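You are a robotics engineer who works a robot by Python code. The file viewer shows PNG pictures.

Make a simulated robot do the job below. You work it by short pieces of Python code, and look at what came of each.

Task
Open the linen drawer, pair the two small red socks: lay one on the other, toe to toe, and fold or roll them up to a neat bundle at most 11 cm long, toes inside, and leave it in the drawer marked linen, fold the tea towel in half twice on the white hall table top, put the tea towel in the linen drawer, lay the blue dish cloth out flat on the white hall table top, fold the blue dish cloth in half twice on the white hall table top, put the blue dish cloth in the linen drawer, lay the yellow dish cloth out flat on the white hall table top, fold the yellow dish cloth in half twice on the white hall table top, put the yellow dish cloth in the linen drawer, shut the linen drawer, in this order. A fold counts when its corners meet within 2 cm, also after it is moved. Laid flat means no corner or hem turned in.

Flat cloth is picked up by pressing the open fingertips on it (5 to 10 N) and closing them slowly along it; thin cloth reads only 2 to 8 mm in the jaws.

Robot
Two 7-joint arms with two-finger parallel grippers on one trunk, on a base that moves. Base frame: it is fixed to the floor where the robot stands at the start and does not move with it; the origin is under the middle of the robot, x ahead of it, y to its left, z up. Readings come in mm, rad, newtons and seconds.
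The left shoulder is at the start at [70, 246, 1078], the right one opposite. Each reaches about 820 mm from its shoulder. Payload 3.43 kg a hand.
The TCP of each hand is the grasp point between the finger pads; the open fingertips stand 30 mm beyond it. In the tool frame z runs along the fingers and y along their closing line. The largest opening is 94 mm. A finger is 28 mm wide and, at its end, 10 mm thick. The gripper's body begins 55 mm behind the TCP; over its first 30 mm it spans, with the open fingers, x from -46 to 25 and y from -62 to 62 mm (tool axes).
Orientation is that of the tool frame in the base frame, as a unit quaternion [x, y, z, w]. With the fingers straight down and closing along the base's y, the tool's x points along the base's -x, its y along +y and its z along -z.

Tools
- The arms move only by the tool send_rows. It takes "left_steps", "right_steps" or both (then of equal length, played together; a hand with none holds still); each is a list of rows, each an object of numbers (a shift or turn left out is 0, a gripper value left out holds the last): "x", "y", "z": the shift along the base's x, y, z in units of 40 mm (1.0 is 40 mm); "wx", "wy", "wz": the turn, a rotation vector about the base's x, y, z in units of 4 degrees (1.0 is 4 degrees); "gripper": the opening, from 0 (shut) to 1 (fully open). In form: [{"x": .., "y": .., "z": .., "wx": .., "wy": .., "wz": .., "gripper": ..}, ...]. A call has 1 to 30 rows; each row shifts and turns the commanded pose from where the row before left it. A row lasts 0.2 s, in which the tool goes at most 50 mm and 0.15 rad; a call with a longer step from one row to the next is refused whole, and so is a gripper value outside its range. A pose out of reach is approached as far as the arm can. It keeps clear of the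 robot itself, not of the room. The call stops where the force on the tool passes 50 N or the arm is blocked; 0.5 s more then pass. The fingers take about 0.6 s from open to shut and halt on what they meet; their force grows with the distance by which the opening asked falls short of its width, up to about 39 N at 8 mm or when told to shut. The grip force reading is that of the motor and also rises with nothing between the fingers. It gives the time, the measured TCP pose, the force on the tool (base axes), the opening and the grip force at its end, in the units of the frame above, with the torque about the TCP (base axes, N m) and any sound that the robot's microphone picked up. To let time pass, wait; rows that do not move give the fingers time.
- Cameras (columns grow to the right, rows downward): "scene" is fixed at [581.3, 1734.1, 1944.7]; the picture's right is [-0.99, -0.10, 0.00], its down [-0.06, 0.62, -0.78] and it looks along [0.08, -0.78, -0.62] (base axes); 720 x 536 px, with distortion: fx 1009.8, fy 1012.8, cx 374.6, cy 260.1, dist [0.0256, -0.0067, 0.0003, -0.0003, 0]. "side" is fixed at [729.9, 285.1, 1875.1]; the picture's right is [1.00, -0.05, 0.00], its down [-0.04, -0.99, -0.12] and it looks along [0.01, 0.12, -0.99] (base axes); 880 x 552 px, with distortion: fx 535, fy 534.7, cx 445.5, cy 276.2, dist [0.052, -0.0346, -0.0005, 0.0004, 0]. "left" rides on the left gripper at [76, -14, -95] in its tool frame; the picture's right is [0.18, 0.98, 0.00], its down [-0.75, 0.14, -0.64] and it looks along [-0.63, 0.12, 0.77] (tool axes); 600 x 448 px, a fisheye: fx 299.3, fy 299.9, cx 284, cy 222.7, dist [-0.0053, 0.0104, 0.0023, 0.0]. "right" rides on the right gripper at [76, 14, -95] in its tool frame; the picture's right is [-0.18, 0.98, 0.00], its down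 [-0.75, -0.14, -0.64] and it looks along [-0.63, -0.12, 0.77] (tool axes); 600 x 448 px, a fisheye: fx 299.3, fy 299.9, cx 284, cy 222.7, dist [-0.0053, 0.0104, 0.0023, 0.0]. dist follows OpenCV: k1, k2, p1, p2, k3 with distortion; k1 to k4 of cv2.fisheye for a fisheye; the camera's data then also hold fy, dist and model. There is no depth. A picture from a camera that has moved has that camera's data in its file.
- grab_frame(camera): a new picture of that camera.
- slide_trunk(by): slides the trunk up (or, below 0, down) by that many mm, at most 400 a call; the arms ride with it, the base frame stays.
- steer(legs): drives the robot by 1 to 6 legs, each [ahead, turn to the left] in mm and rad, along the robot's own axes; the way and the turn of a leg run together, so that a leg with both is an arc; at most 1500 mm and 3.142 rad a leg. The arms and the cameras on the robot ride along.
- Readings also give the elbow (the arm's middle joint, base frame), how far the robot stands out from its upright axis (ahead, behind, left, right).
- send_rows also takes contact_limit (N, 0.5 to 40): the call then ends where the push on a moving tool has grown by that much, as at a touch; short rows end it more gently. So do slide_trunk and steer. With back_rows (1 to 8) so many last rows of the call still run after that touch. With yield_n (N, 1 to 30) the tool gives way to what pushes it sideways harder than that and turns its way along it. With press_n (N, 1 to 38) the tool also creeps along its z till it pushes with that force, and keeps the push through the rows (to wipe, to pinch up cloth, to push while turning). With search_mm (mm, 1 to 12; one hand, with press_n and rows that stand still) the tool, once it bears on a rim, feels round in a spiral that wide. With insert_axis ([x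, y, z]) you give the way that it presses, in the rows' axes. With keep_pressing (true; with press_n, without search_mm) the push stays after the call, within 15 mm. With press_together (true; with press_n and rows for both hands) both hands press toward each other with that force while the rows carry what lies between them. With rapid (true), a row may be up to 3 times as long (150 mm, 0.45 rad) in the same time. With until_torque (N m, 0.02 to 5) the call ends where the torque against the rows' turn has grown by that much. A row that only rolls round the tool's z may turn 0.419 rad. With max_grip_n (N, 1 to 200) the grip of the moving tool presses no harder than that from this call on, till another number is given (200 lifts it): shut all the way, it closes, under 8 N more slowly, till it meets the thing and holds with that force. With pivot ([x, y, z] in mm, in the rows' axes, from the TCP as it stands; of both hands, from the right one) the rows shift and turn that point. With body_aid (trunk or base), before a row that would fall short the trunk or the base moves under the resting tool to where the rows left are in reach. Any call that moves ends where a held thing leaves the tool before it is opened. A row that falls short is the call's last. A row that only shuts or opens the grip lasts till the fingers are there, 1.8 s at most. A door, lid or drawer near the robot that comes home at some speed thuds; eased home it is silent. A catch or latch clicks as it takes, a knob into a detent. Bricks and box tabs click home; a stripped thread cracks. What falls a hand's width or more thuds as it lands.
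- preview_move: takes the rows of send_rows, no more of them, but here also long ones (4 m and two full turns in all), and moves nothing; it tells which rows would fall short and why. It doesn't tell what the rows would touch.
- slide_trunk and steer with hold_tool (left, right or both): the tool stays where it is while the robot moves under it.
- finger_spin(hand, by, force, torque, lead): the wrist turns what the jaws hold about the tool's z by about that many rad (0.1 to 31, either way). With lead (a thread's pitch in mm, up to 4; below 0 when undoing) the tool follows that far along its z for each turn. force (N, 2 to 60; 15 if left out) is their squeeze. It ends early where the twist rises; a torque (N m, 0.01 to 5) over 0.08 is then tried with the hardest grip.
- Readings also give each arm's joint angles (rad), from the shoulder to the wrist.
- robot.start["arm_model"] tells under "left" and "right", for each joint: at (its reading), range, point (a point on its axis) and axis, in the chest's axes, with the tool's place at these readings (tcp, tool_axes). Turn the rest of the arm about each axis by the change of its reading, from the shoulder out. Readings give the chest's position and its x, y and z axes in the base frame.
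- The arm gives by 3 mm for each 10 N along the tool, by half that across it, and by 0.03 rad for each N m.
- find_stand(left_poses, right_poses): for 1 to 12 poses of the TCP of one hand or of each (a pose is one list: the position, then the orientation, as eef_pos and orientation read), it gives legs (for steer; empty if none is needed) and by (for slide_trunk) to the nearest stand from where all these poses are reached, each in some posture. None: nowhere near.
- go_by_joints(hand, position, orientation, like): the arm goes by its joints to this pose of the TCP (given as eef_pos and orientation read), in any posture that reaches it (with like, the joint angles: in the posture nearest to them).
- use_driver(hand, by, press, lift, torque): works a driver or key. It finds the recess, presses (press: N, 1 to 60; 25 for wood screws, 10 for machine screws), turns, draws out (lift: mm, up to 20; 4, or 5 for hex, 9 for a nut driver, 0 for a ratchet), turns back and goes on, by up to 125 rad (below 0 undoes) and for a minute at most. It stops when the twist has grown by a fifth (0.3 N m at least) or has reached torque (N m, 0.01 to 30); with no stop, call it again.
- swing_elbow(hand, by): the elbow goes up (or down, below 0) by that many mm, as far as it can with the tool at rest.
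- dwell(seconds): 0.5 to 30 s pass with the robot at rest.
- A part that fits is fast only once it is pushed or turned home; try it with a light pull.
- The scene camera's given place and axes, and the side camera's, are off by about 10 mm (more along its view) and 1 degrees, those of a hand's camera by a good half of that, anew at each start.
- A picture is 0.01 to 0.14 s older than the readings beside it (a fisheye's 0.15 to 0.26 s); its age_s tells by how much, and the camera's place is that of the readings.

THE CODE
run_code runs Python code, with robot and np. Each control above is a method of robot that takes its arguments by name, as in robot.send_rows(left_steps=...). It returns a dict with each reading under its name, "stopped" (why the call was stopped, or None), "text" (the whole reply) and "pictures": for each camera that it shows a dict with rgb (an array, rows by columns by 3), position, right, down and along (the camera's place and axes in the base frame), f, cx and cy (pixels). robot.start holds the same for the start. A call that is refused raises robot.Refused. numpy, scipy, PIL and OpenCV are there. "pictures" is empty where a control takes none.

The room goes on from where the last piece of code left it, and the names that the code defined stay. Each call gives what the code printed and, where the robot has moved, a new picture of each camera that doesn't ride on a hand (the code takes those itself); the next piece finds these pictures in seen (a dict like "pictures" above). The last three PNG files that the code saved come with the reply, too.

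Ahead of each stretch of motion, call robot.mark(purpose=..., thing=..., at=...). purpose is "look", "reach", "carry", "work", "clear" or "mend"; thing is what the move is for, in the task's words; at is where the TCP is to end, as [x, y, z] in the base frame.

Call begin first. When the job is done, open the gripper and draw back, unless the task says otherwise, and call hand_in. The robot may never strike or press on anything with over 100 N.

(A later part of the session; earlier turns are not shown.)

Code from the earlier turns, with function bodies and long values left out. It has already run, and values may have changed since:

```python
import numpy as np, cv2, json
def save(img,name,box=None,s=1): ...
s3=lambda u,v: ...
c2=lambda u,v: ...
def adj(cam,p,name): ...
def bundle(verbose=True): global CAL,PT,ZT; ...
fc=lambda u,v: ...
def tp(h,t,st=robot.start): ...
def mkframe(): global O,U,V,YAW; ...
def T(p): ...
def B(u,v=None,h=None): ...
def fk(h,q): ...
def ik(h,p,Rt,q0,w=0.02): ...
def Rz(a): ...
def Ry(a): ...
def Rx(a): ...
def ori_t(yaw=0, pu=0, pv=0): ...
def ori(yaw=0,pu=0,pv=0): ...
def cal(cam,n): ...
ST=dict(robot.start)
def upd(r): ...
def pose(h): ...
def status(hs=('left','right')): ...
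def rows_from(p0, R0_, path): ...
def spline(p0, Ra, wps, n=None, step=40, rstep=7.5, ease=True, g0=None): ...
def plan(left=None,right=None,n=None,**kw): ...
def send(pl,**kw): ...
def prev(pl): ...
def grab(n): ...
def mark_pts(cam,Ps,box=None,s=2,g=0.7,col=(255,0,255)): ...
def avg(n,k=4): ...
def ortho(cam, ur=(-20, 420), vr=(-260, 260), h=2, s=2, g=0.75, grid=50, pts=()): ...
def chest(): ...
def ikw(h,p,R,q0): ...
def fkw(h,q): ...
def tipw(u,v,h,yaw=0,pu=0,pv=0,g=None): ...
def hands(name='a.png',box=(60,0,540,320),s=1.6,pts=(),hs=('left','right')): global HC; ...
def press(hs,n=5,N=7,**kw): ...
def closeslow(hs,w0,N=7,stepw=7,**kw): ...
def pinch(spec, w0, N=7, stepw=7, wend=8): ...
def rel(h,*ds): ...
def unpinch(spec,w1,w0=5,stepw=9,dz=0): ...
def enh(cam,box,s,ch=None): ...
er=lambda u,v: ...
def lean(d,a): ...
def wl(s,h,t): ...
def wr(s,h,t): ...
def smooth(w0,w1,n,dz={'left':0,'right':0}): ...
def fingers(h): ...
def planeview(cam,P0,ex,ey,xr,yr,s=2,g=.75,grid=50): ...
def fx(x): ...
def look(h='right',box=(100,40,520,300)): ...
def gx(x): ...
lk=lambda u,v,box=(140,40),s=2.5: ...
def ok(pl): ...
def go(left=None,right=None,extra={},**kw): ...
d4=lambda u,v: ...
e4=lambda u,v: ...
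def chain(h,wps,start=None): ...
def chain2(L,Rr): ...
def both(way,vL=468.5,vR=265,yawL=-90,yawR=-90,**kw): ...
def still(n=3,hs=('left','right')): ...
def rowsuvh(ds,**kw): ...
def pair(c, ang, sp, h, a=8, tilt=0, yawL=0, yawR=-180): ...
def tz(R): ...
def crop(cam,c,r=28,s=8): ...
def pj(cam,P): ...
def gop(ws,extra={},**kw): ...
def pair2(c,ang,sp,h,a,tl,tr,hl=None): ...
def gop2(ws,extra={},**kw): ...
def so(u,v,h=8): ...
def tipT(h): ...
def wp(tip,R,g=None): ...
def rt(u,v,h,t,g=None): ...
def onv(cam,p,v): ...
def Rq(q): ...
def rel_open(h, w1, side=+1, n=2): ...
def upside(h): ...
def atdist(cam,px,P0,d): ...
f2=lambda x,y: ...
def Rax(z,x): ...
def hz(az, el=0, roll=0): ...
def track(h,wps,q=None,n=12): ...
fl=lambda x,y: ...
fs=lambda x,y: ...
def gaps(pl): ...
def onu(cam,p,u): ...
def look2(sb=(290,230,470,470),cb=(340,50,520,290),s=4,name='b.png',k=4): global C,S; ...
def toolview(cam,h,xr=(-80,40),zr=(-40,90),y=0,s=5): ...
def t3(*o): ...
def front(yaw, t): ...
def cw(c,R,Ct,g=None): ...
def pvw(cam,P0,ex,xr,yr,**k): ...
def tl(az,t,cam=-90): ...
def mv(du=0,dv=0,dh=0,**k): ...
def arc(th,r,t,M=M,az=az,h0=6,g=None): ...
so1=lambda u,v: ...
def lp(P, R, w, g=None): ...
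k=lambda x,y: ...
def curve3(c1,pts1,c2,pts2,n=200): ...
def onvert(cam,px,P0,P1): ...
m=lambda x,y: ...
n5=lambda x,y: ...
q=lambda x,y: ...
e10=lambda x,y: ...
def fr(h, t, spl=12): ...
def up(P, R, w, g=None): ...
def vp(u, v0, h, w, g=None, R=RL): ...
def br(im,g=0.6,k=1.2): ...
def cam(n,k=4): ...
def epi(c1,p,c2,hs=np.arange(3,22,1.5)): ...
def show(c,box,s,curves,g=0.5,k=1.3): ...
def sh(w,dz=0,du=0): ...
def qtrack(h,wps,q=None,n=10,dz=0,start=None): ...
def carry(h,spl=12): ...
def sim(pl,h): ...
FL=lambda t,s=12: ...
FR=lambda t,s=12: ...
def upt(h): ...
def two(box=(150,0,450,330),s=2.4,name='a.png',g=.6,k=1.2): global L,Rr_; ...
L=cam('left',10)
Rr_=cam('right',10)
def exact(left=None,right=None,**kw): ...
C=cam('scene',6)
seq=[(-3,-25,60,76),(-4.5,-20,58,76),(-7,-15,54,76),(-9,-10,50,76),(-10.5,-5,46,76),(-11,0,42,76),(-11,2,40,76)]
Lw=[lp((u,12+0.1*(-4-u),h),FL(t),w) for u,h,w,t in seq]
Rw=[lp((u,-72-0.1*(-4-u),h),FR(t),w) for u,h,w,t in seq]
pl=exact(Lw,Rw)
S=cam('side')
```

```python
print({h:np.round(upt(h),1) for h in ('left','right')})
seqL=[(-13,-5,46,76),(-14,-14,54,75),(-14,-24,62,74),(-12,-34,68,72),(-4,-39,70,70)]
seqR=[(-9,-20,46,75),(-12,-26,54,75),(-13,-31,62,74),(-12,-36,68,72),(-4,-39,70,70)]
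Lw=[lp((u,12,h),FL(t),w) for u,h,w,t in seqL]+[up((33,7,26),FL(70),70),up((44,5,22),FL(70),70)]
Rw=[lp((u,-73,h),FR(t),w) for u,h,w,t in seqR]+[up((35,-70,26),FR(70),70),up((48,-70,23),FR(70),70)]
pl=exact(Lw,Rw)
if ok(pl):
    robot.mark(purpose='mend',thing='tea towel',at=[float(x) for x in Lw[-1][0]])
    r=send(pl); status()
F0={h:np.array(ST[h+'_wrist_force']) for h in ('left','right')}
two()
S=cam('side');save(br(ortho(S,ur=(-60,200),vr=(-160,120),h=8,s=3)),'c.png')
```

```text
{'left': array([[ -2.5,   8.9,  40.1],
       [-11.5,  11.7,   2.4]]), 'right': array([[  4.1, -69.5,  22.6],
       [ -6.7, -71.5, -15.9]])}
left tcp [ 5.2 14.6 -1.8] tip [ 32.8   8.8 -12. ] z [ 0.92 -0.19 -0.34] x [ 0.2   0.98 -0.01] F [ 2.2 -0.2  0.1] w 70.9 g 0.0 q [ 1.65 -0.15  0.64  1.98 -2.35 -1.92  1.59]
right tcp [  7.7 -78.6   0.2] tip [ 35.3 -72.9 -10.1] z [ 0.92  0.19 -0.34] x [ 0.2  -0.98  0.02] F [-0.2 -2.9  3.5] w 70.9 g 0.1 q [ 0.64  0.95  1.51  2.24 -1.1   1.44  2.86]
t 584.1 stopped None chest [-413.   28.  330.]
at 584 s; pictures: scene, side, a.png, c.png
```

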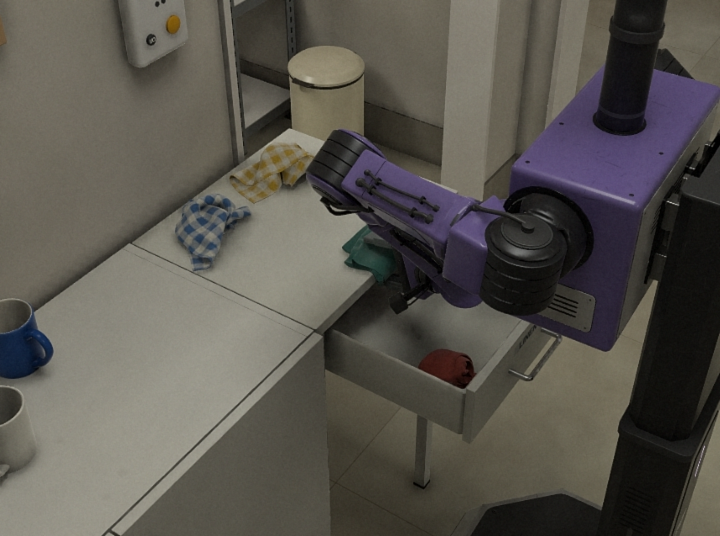

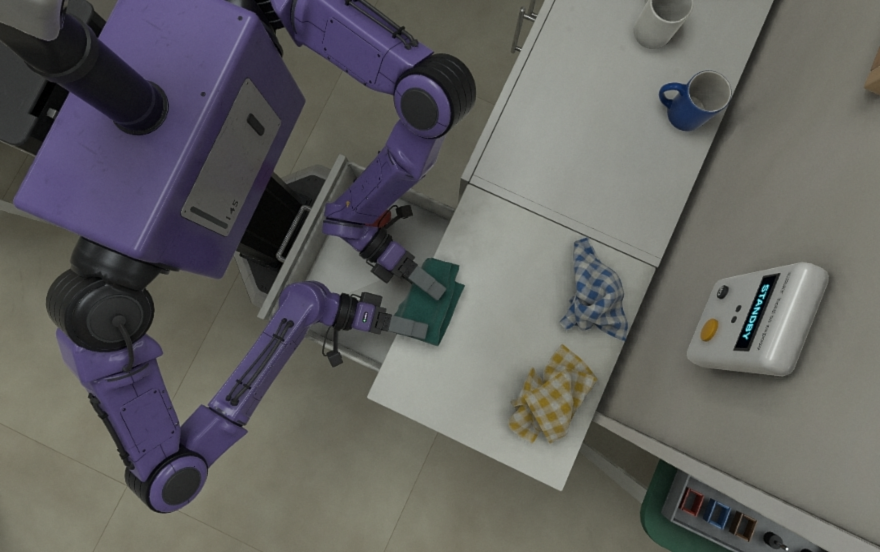

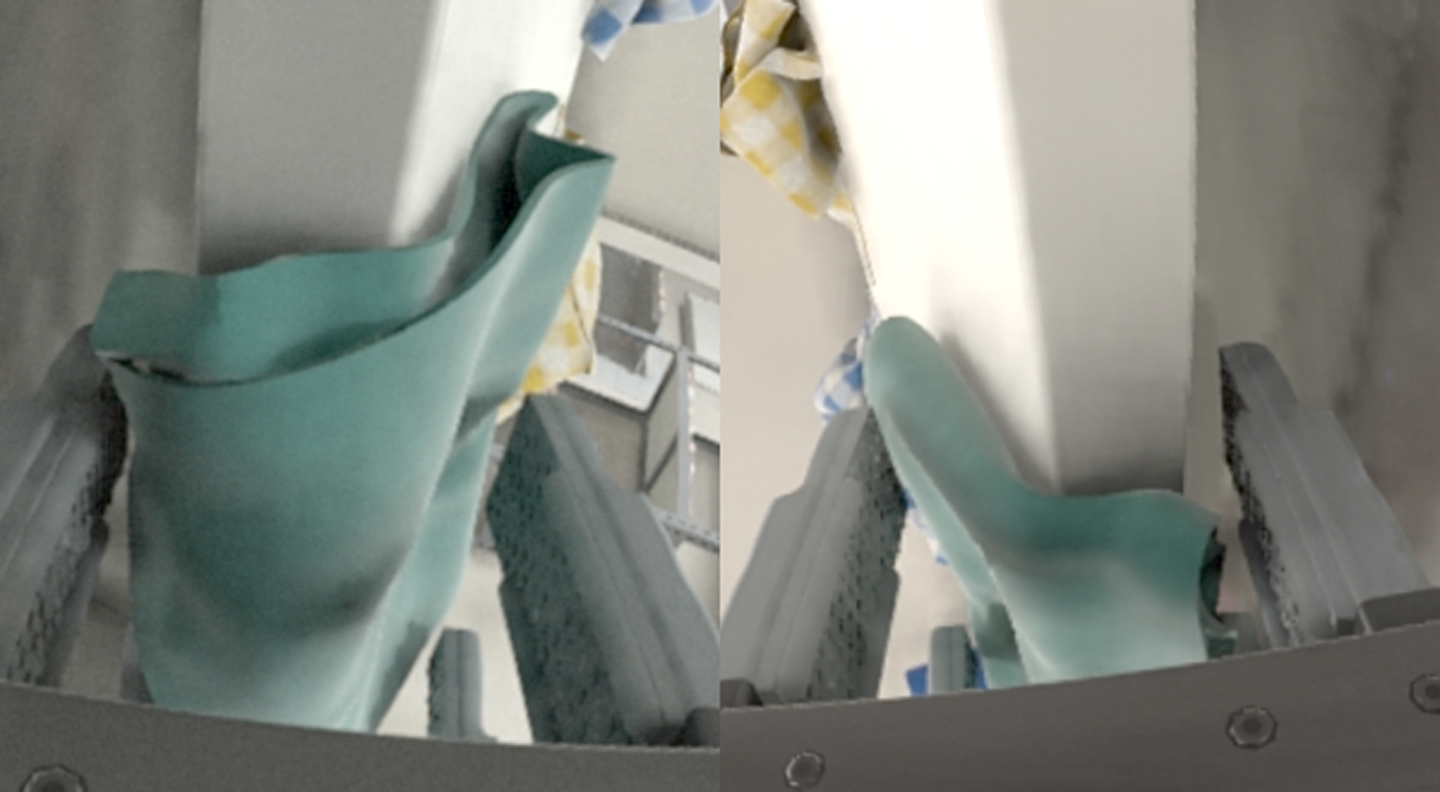

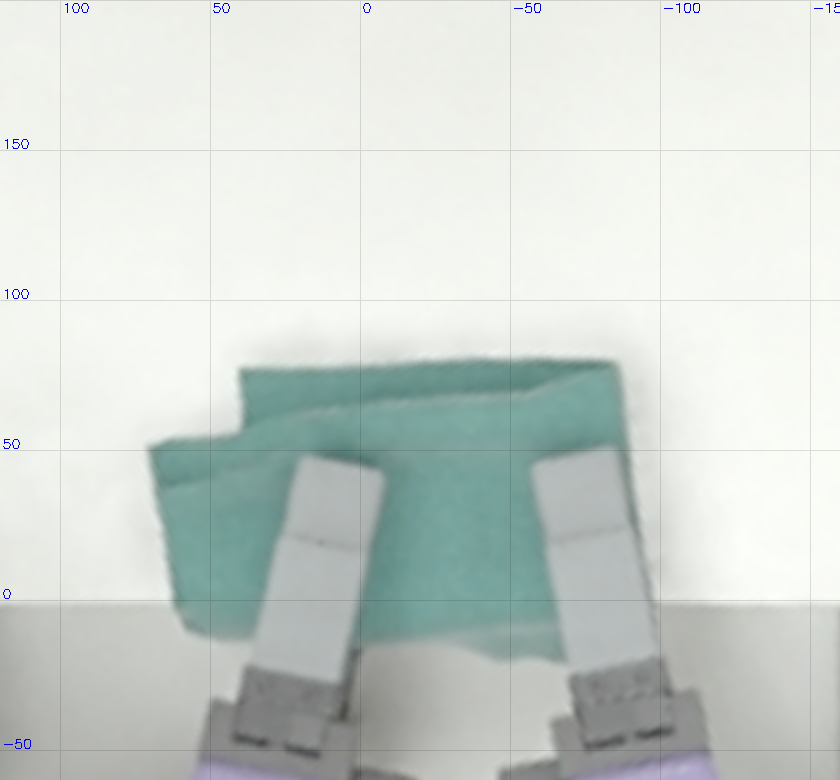

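```python
Lw=[up((36,5,17),FL(70),70),up((32,5,11),FL(70),70),up((32,5,7.5),FL(70),70),up((32,5,6.2),FL(70),70),up((32,5,6.2),FL(70),70)]
Rw=[up((40,-68,17),FR(70),70),up((36,-68,11),FR(70),70),up((36,-68,7),FR(70),70),up((36,-68,5.5),FR(70),70),up((36,-68,5.5),FR(70),70)]
r=send(exact(Lw,Rw))
for h in F0: print(h,np.round(np.array(ST[h+'_wrist_force'])-F0[h],1),np.round(upt(h)[0],1))
dF={h:(np.array(ST[h+'_wrist_force'])-F0[h])[2] for h in F0}
if min(dF.values())>0.8 and not r['stopped']:
    n=5
    r=send(dict(left_steps=[mv(22/n,0,0)]*n+[{}],right_steps=[mv(14/n,0,0)]*n+[{}]))
    for h in F0: print(h,np.round(np.array(ST[h+'_wrist_force'])-F0[h],1),np.round(upt(h)[0],1))
two()
S=cam('side');save(br(ortho(S,ur=(-60,200),vr=(-160,120),h=8,s=3)),'c.png')
```

```text
left [0.5 0.1 1.8] [32.6  4.7  7.3]
right [ 0.7 -0.5  1.8] [ 36.2 -68.2   6.4]
left [-1.2  0.7  2.2] [54.3  5.1  7.2]
right [-0.2  0.1  1.7] [ 50.1 -68.1   6.2]
at 588 s; pictures: scene, side, a.png, c.png
```

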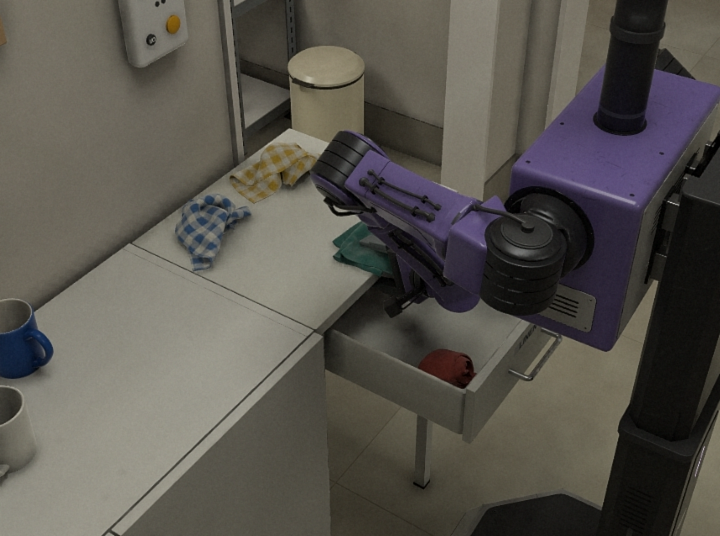

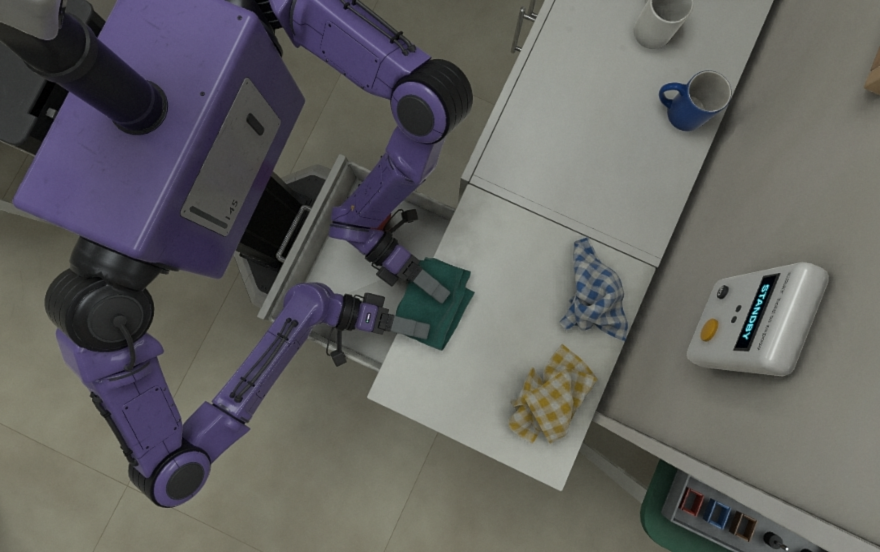

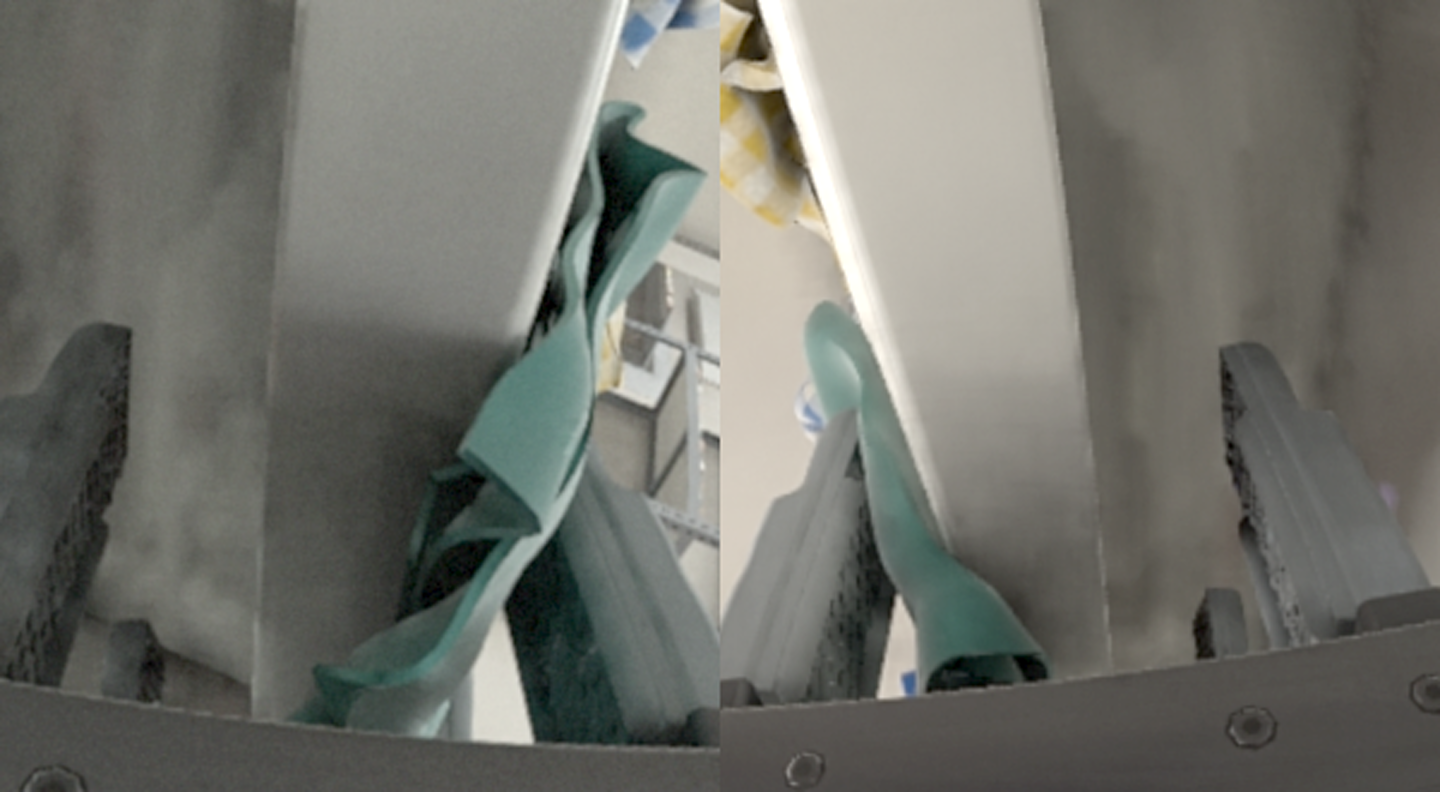

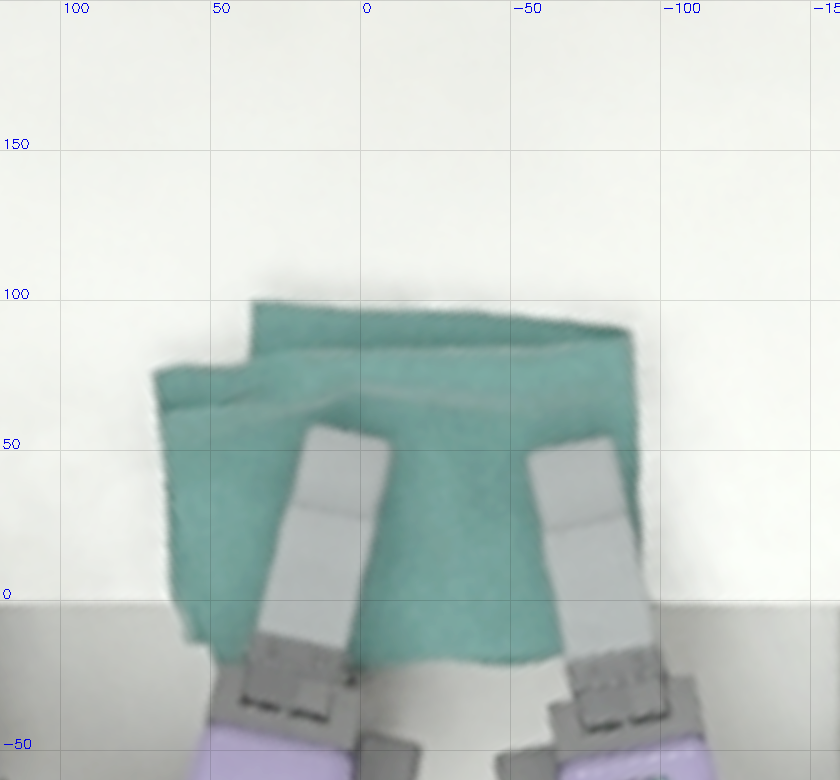

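```python
L=cam('left',8);Rr_=cam('right',8);C=cam('scene',8)
for nm,p,vs in (('A',(331,199),(55,50,45)),('Ahem',(318,252),(40,30,20)),('C',(341,188),(60,55,50)),('B',(337,222),(50,45,40)),('D',(281,278),(50,45,40))):
    print(nm,[np.round(onv(L,p,v),1) for v in vs])
for nm,p,vs in (('Rtop',(236,283),(-95,-88)),('Rbot',(286,277),(-95,-88))):
    print(nm,[np.round(onv(Rr_,p,v),1) for v in vs])
save(br(L['rgb'],.5,1.25),'a.png',box=(260,120,420,310),s=5)
save(br(C['rgb'],.5,1.25),'b.png',box=(325,220,415,290),s=11)
```

```text
A [array([-11. ,  55. ,  -0.1]), array([-5.8, 50. , -0.4]), array([-0.7, 45. , -0.7])]
Ahem [array([-13. ,  40. ,   0.9]), array([-6. , 30. ,  0.6]), array([ 1.1, 20. ,  0.3])]
C [array([-12.6,  60. ,   1.2]), array([-7., 55.,  1.]), array([-1.4, 50. ,  0.8])]
B [array([-11.5,  50. ,   2.5]), array([-7. , 45. ,  2.6]), array([-2.5, 40. ,  2.6])]
D [array([-28.,  50.,  -3.]), array([-25.3,  45. ,  -3.6]), array([-22.7,  40. ,  -4.2])]
Rtop [array([-20.4, -95. ,  10.1]), array([-16.2, -88. ,  10.8])]
Rbot [array([-24.7, -95. ,  -4.4]), array([-20.9, -88. ,  -5. ])]
at 588 s; pictures: a.png, b.png
```

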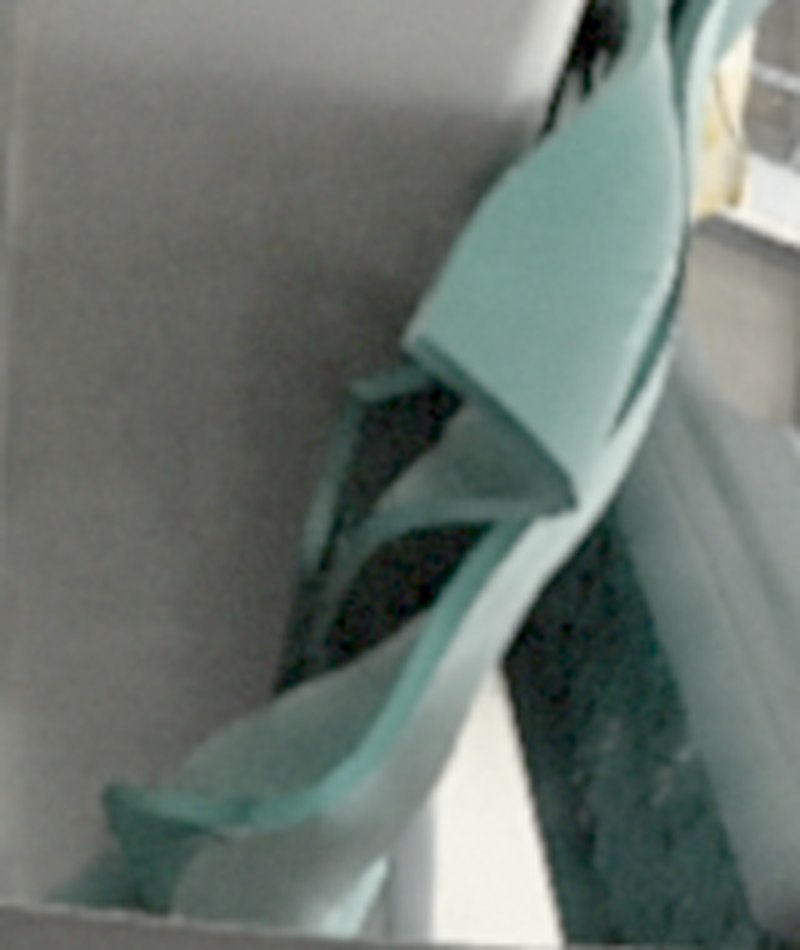

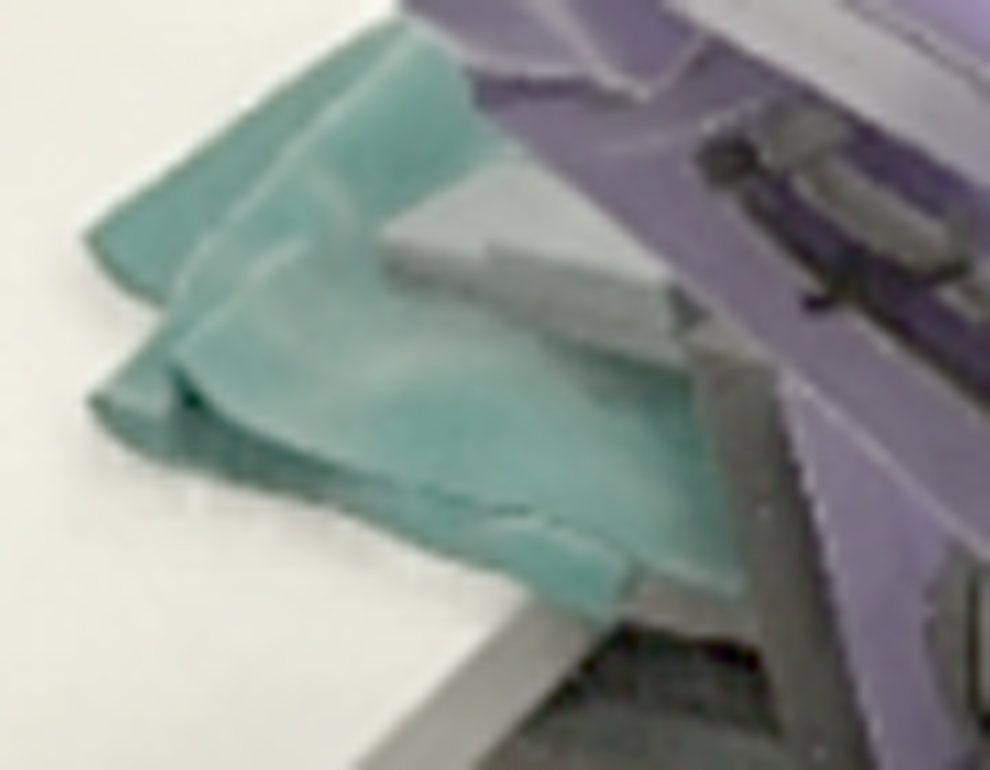

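```python
r=send(dict(left_steps=[mv(-2.5,0,0)]*2+[{}],right_steps=[{}]*3))
Lw=[up((49,5,13),FL(70),70),up((46,6,21),FL(70),70),up((30,8,25),FL(70),68),lp((-6,13,-36),FL(72),64),lp((-11,14,-30),FL(74),56),lp((-11,14,-23),FL(76),48),lp((-11,14,-18),FL(76),44)]
Rw=[up((50,-68,13),FR(70),70),up((47,-68,22),FR(70),70),up((30,-70,26),FR(70),68),lp((-6,-73,-36),FR(72),64),lp((-12,-74,-30),FR(74),56),lp((-12,-74,-23),FR(76),48),lp((-12,-74,-18),FR(76),44)]
pl=exact(Lw,Rw)
if ok(pl):
    robot.mark(purpose='reach',thing='tea towel',at=[float(x) for x in Lw[-1][0]])
    r=send(pl); status()
F0={h:np.array(ST[h+'_wrist_force']) for h in ('left','right')}
two()
S=cam('side');save(br(ortho(S,ur=(-60,200),vr=(-160,120),h=8,s=3)),'c.png')
```

```text
left tcp [-34.4  17.6  10.3] tip [-6.  11.8  2.8] z [ 0.95 -0.2  -0.25] x [0.21 0.98 0.02] F [ 2.4 -0.   0.1] w 43.9 g 0.1 q [ 1.56 -0.13  0.66  2.05 -2.26 -2.26  1.71]
right tcp [-34.6 -78.   10.6] tip [ -6.1 -72.1   3.1] z [ 0.95  0.2  -0.25] x [ 0.21 -0.98  0.02] F [ 0.8 -3.7  2.9] w 43.9 g 0.1 q [ 0.55  0.97  1.45  2.3  -1.37  1.55  2.85]
t 590.4 stopped None chest [-413.   28.  328.]
at 590 s; pictures: scene, side, a.png, c.png
```

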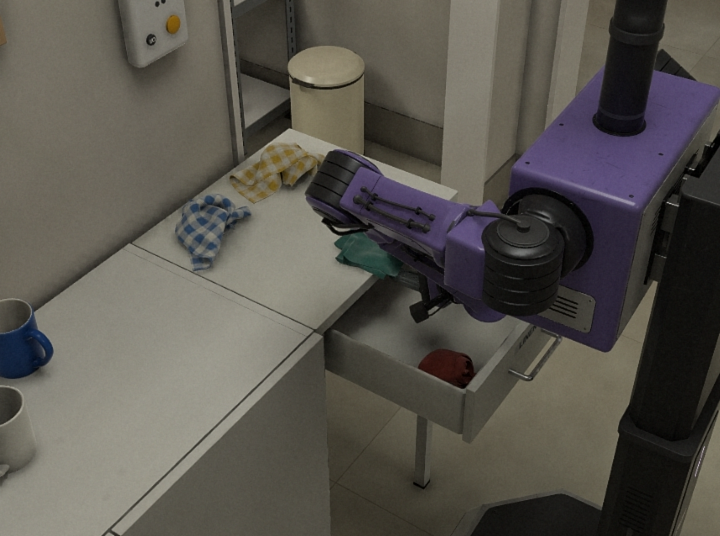

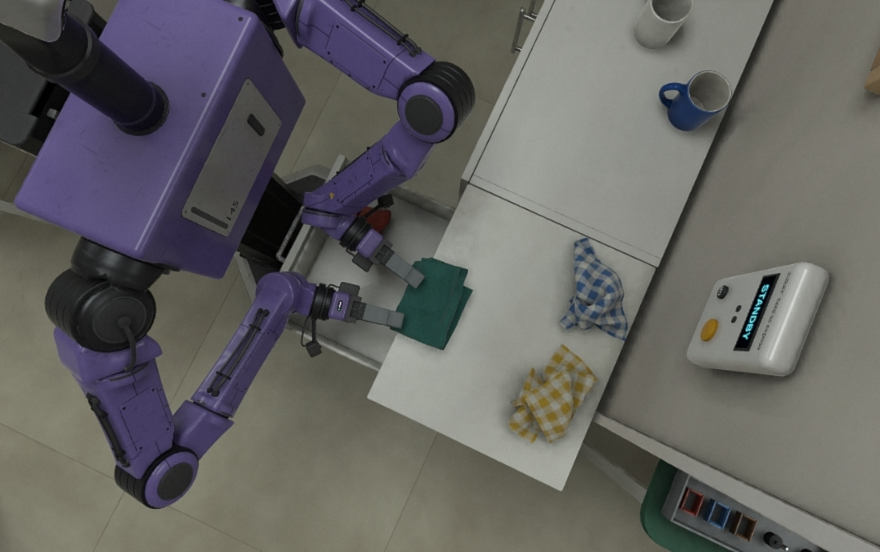

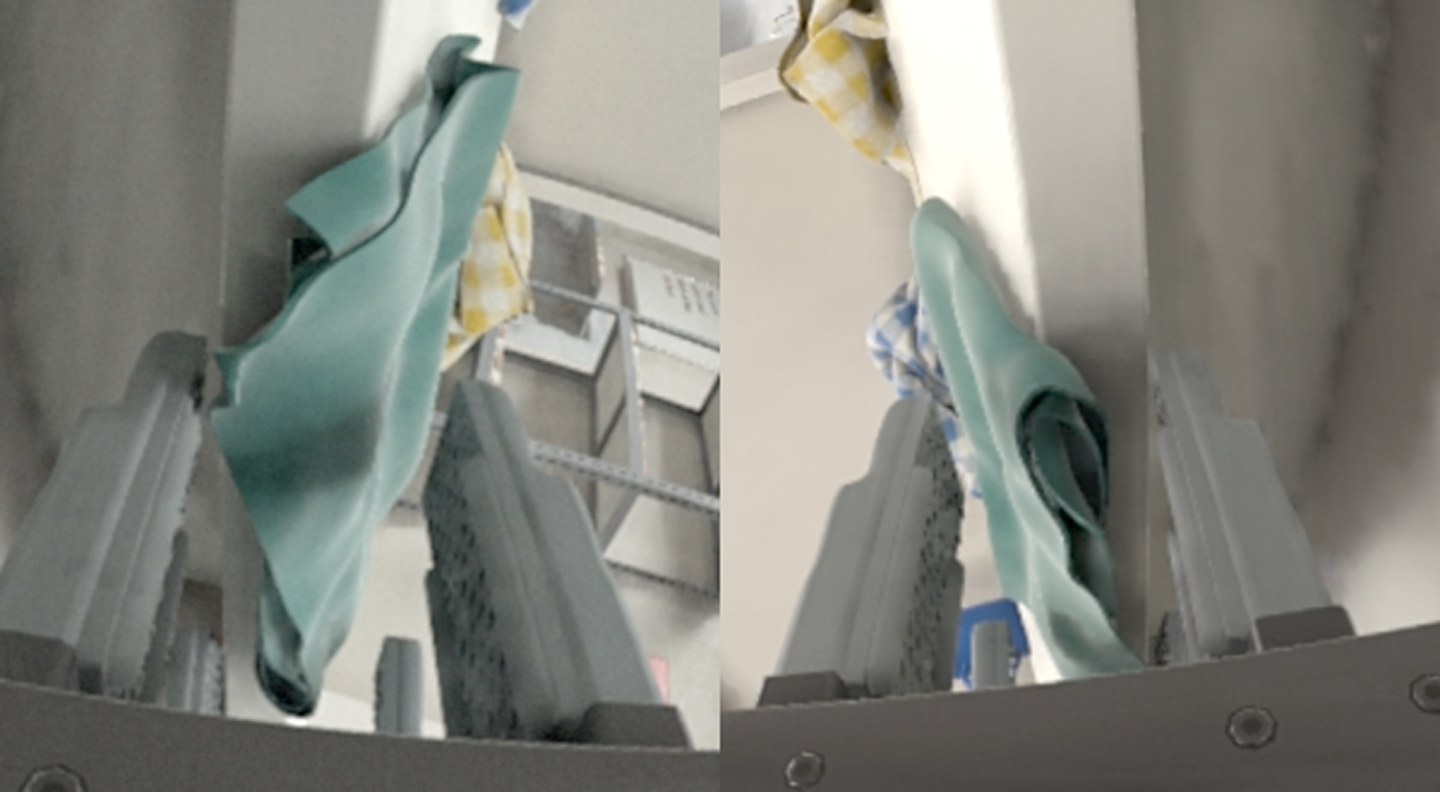

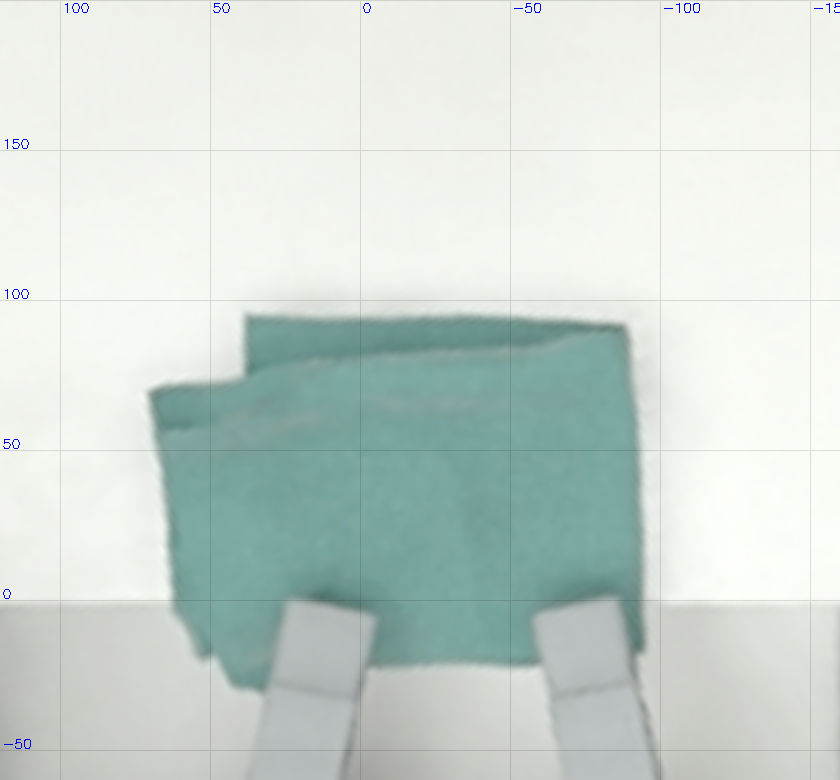

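```python
seq=[(-6.5,6,42),(-6.5,9,38),(-6,11,32),(-5.5,11.5,26),(-5.5,11,20),(-5.5,10,14),(-5.5,9,8),(-5.5,8,0),(-5.5,8,0),(-5.5,8,0)]
Lw=[wp((u,12,h),FL(76),w) for u,h,w in seq]; Rw=[wp((u-0.5,-72,h),FR(76),w) for u,h,w in seq]
r=send(exact(Lw,Rw)); status()
for h in F0: print(h,np.round(np.array(ST[h+'_wrist_force'])-F0[h],1))
two()
S=cam('side');save(br(ortho(S,ur=(-60,200),vr=(-160,120),h=8,s=3)),'c.png')
```

```text
left tcp [-33.8  18.2  15.3] tip [-5.3 12.4  8. ] z [ 0.95 -0.19 -0.24] x [0.21 0.98 0.02] F [1.8 0.  0.6] w 4.0 g 32.1 q [ 1.57 -0.12  0.66  2.06 -2.26 -2.26  1.71]
right tcp [-34.6 -78.2  15.6] tip [ -6.1 -72.4   8.3] z [ 0.95  0.19 -0.24] x [ 0.2  -0.98  0.02] F [ 0.4 -2.8  3.9] w 4.3 g 34.8 q [ 0.55  0.97  1.46  2.31 -1.37  1.57  2.84]
t 593.6 stopped None chest [-413.   28.  328.]
left [-0.5  0.3  0.5]
right [0.1 1.  1. ]
at 594 s; pictures: scene, side, a.png, c.png
```

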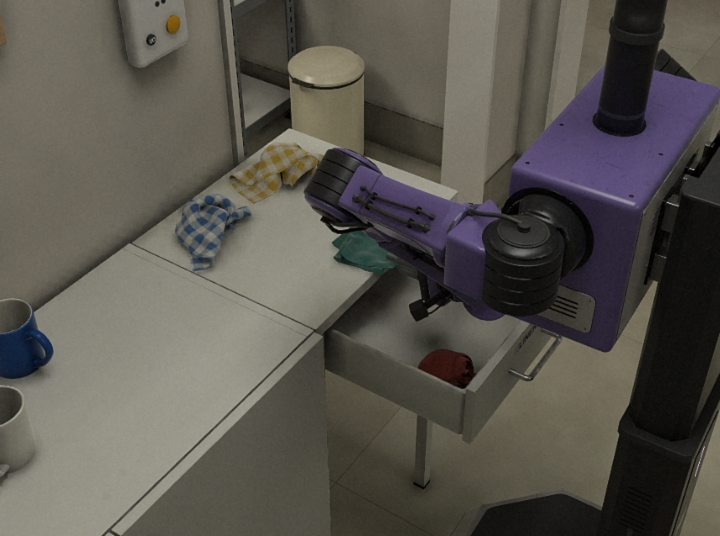

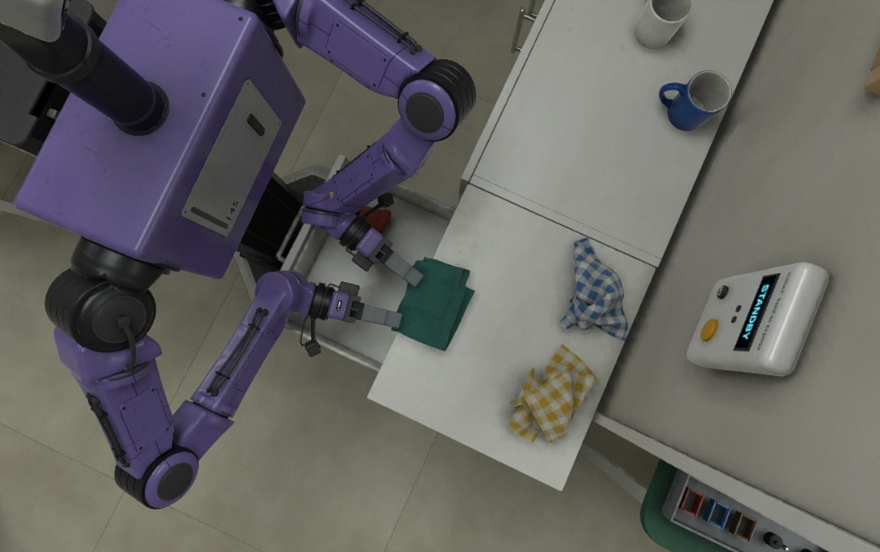

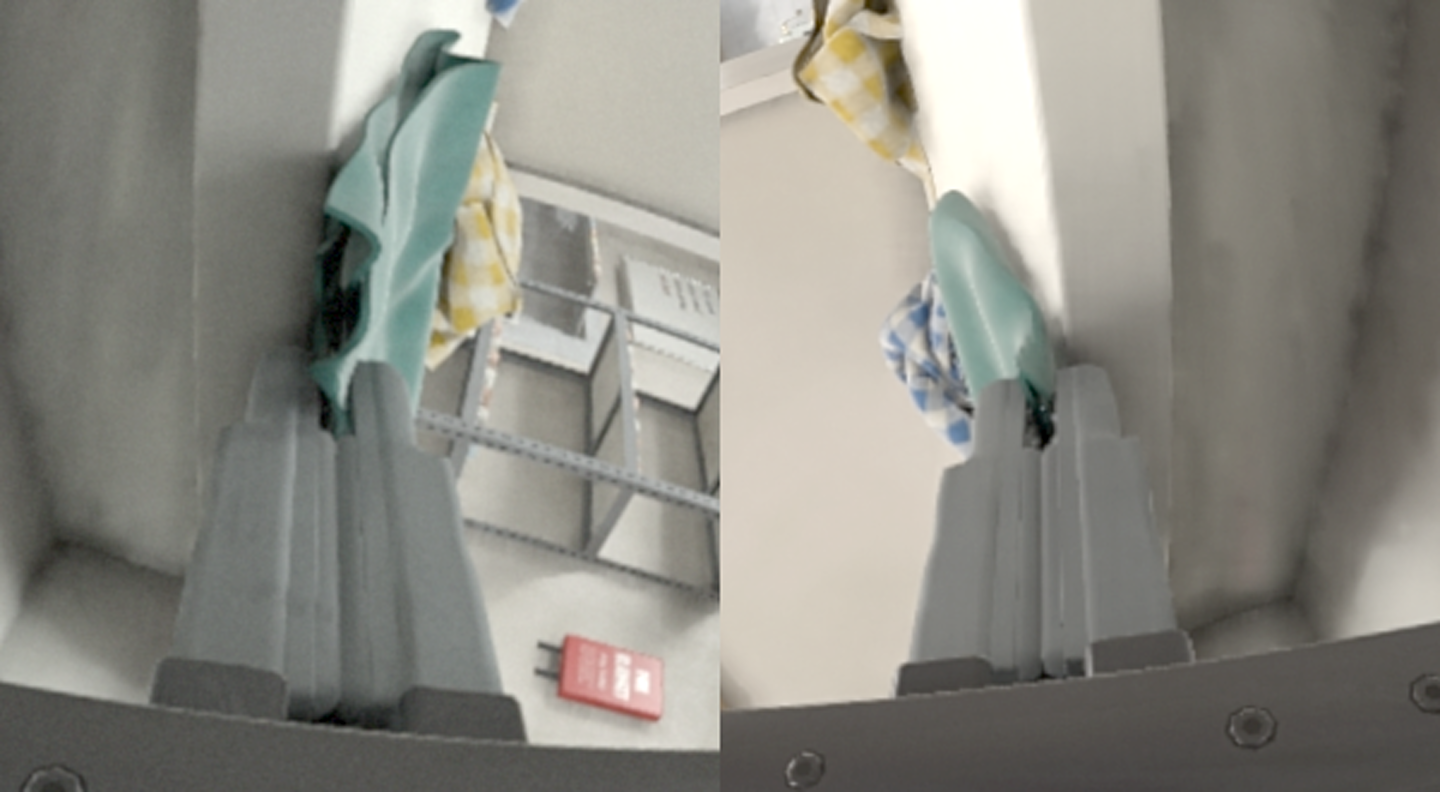

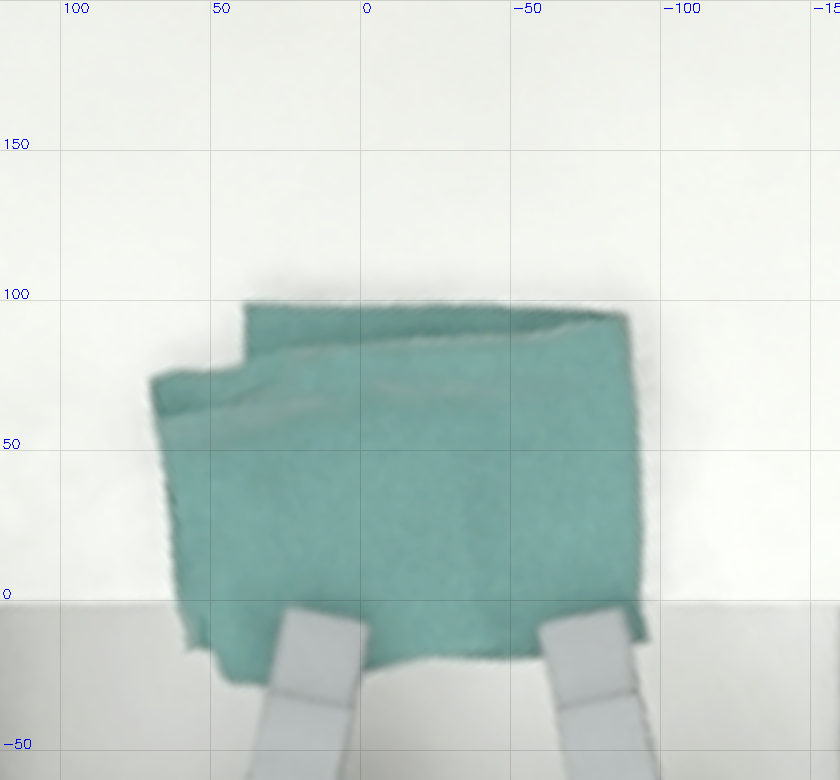

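```python
def both2(seq,vL,vR,g=0):
    return [wp((u,vL,h),FL(t),g) for u,h,t in seq],[wp((u,vR,h),FR(t),g) for u,h,t in seq]
seq=[(-5,14,74),(-2,23,69),(3,33,62),(9,44,55),(14,55,47),(17,66,39),(17,77,31),(14,87,24),(8,94,18),(-2,97,15),(-13,96,14),(-22,90,14),(-25,78,15),(-24,60,18),(-23,40,21),(-22,20,24)]
Lw,Rw=both2(seq,12.4,-72.4)
pl=exact(Lw,Rw)
if ok(pl):
    robot.mark(purpose='carry',thing='tea towel',at=[float(x) for x in wp((-110,12,-112),FL(32))[0]])
    r=send(pl); status()
two(box=(100,0,500,330),s=1.9)
C=cam('scene',6);save(br(C['rgb'],.5,1.25),'b.png',box=(320,200,480,380),s=5)
```

```text
16 rows: right hand would fall short: row 5, 6, 7, 8, 9, 10, 11, 12 (row 5: joint 4 at its end (1 is at the shoulder); short by 16.0 mm and 0.14 rad; another posture of the arm reaches the last pose; with body_aid the robot looks for a place from which the rows are in reach)
at 594 s; pictures: scene, side, a.png, b.png
```

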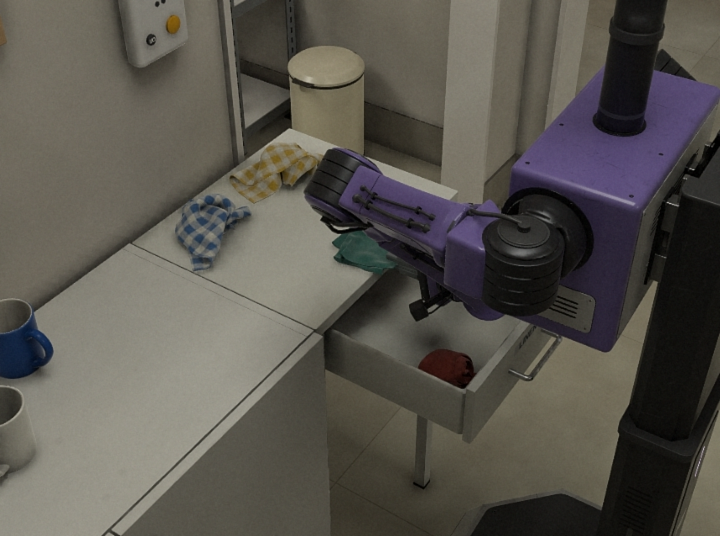

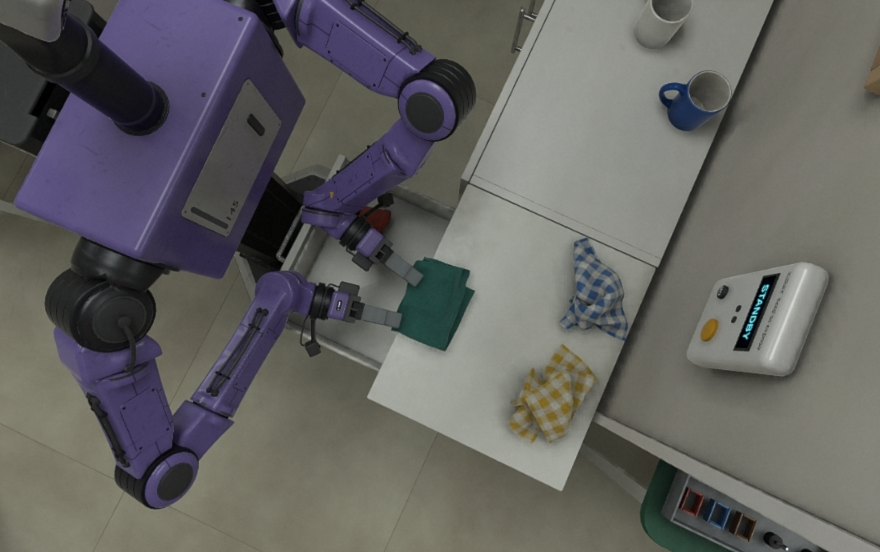

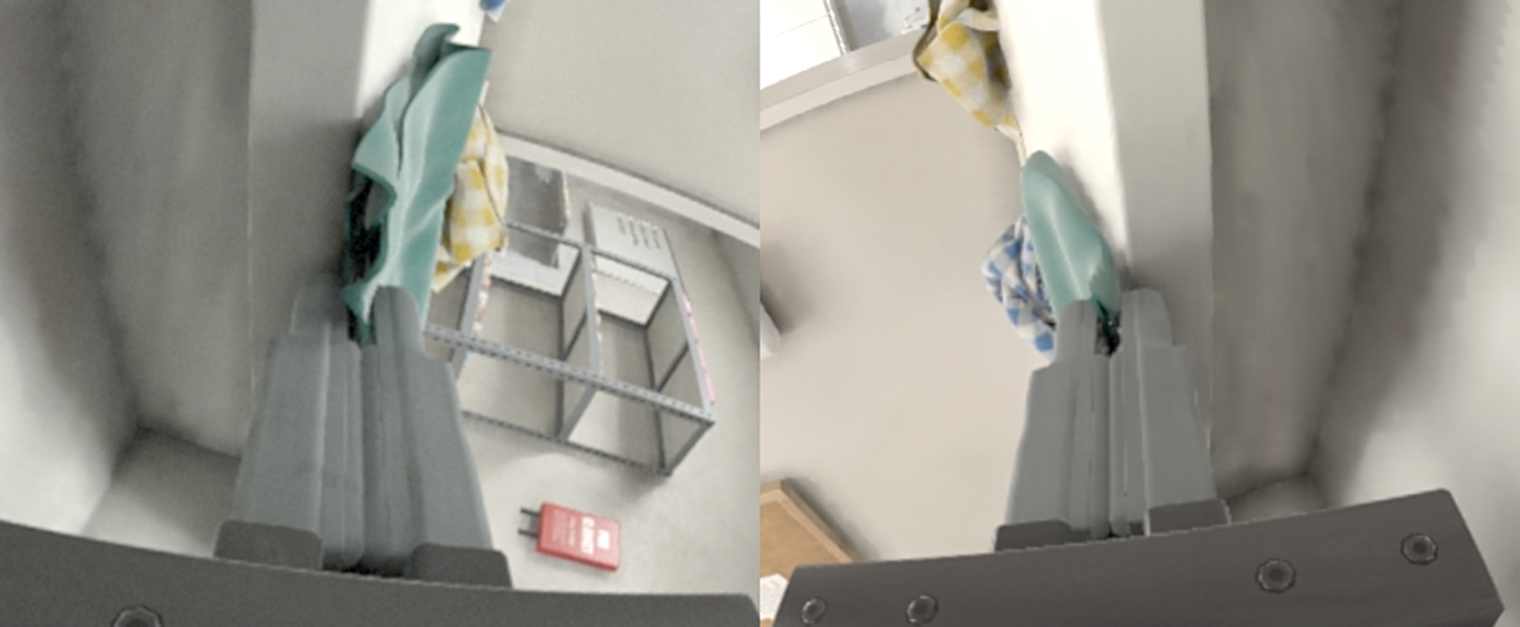

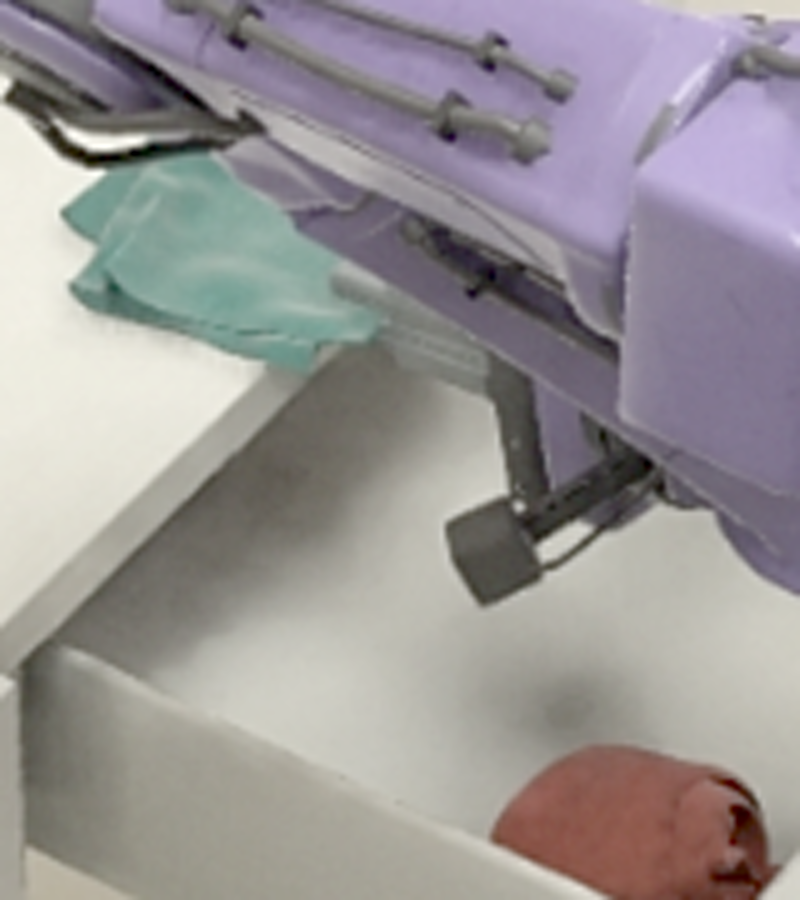

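```python
def both3(seq,sep,g=0):
    return [wp((u,v,h),FL(t),g) for u,v,h,t in seq],[wp((u,v-sep,h),FR(t),g) for u,v,h,t in seq]
seq=[(-5,12.4,14,73),(-1,13,23,67),(6,15,32,59),(14,18,42,51),(22,21,52,43),(27,24,63,35),(28,26,75,27),(23,27,86,19),(13,27,94,12),(0,27,97,8),(-13,26,96,6),(-22,24,90,7),(-25,21,78,9),(-24,17,60,13),(-23,13,40,17),(-22,10,20,21)]
Lw,Rw=both3(seq,84.8)
pl=exact(Lw,Rw); print(ok(pl))
seq2=[(-21,8,0,25),(-21,7,-16,28),(-25,6,-28,30),(-38,6,-38,31),(-53,6,-49,31),(-68,6,-62,31),(-82,6,-76,31),(-95,6,-90,31),(-105,6,-102,31),(-110,6,-110,31)]
L2,R2=both3(seq+seq2,84.8)
print(ok(exact(L2,R2)))
o=qtrack('right',R2,n=2);print(' q4',[float(x[0][3]) for x in o])
```

```text
True
True
 q4 [2.36, 2.43, 2.48, 2.49, 2.47, 2.42, 2.36, 2.29, 2.25, 2.24, 2.26, 2.31, 2.34, 2.38, 2.41, 2.43, 2.43, 2.42, 2.42, 2.43, 2.44, 2.44, 2.43, 2.41, 2.39, 2.37]
at 594 s; pictures: scene, side
```

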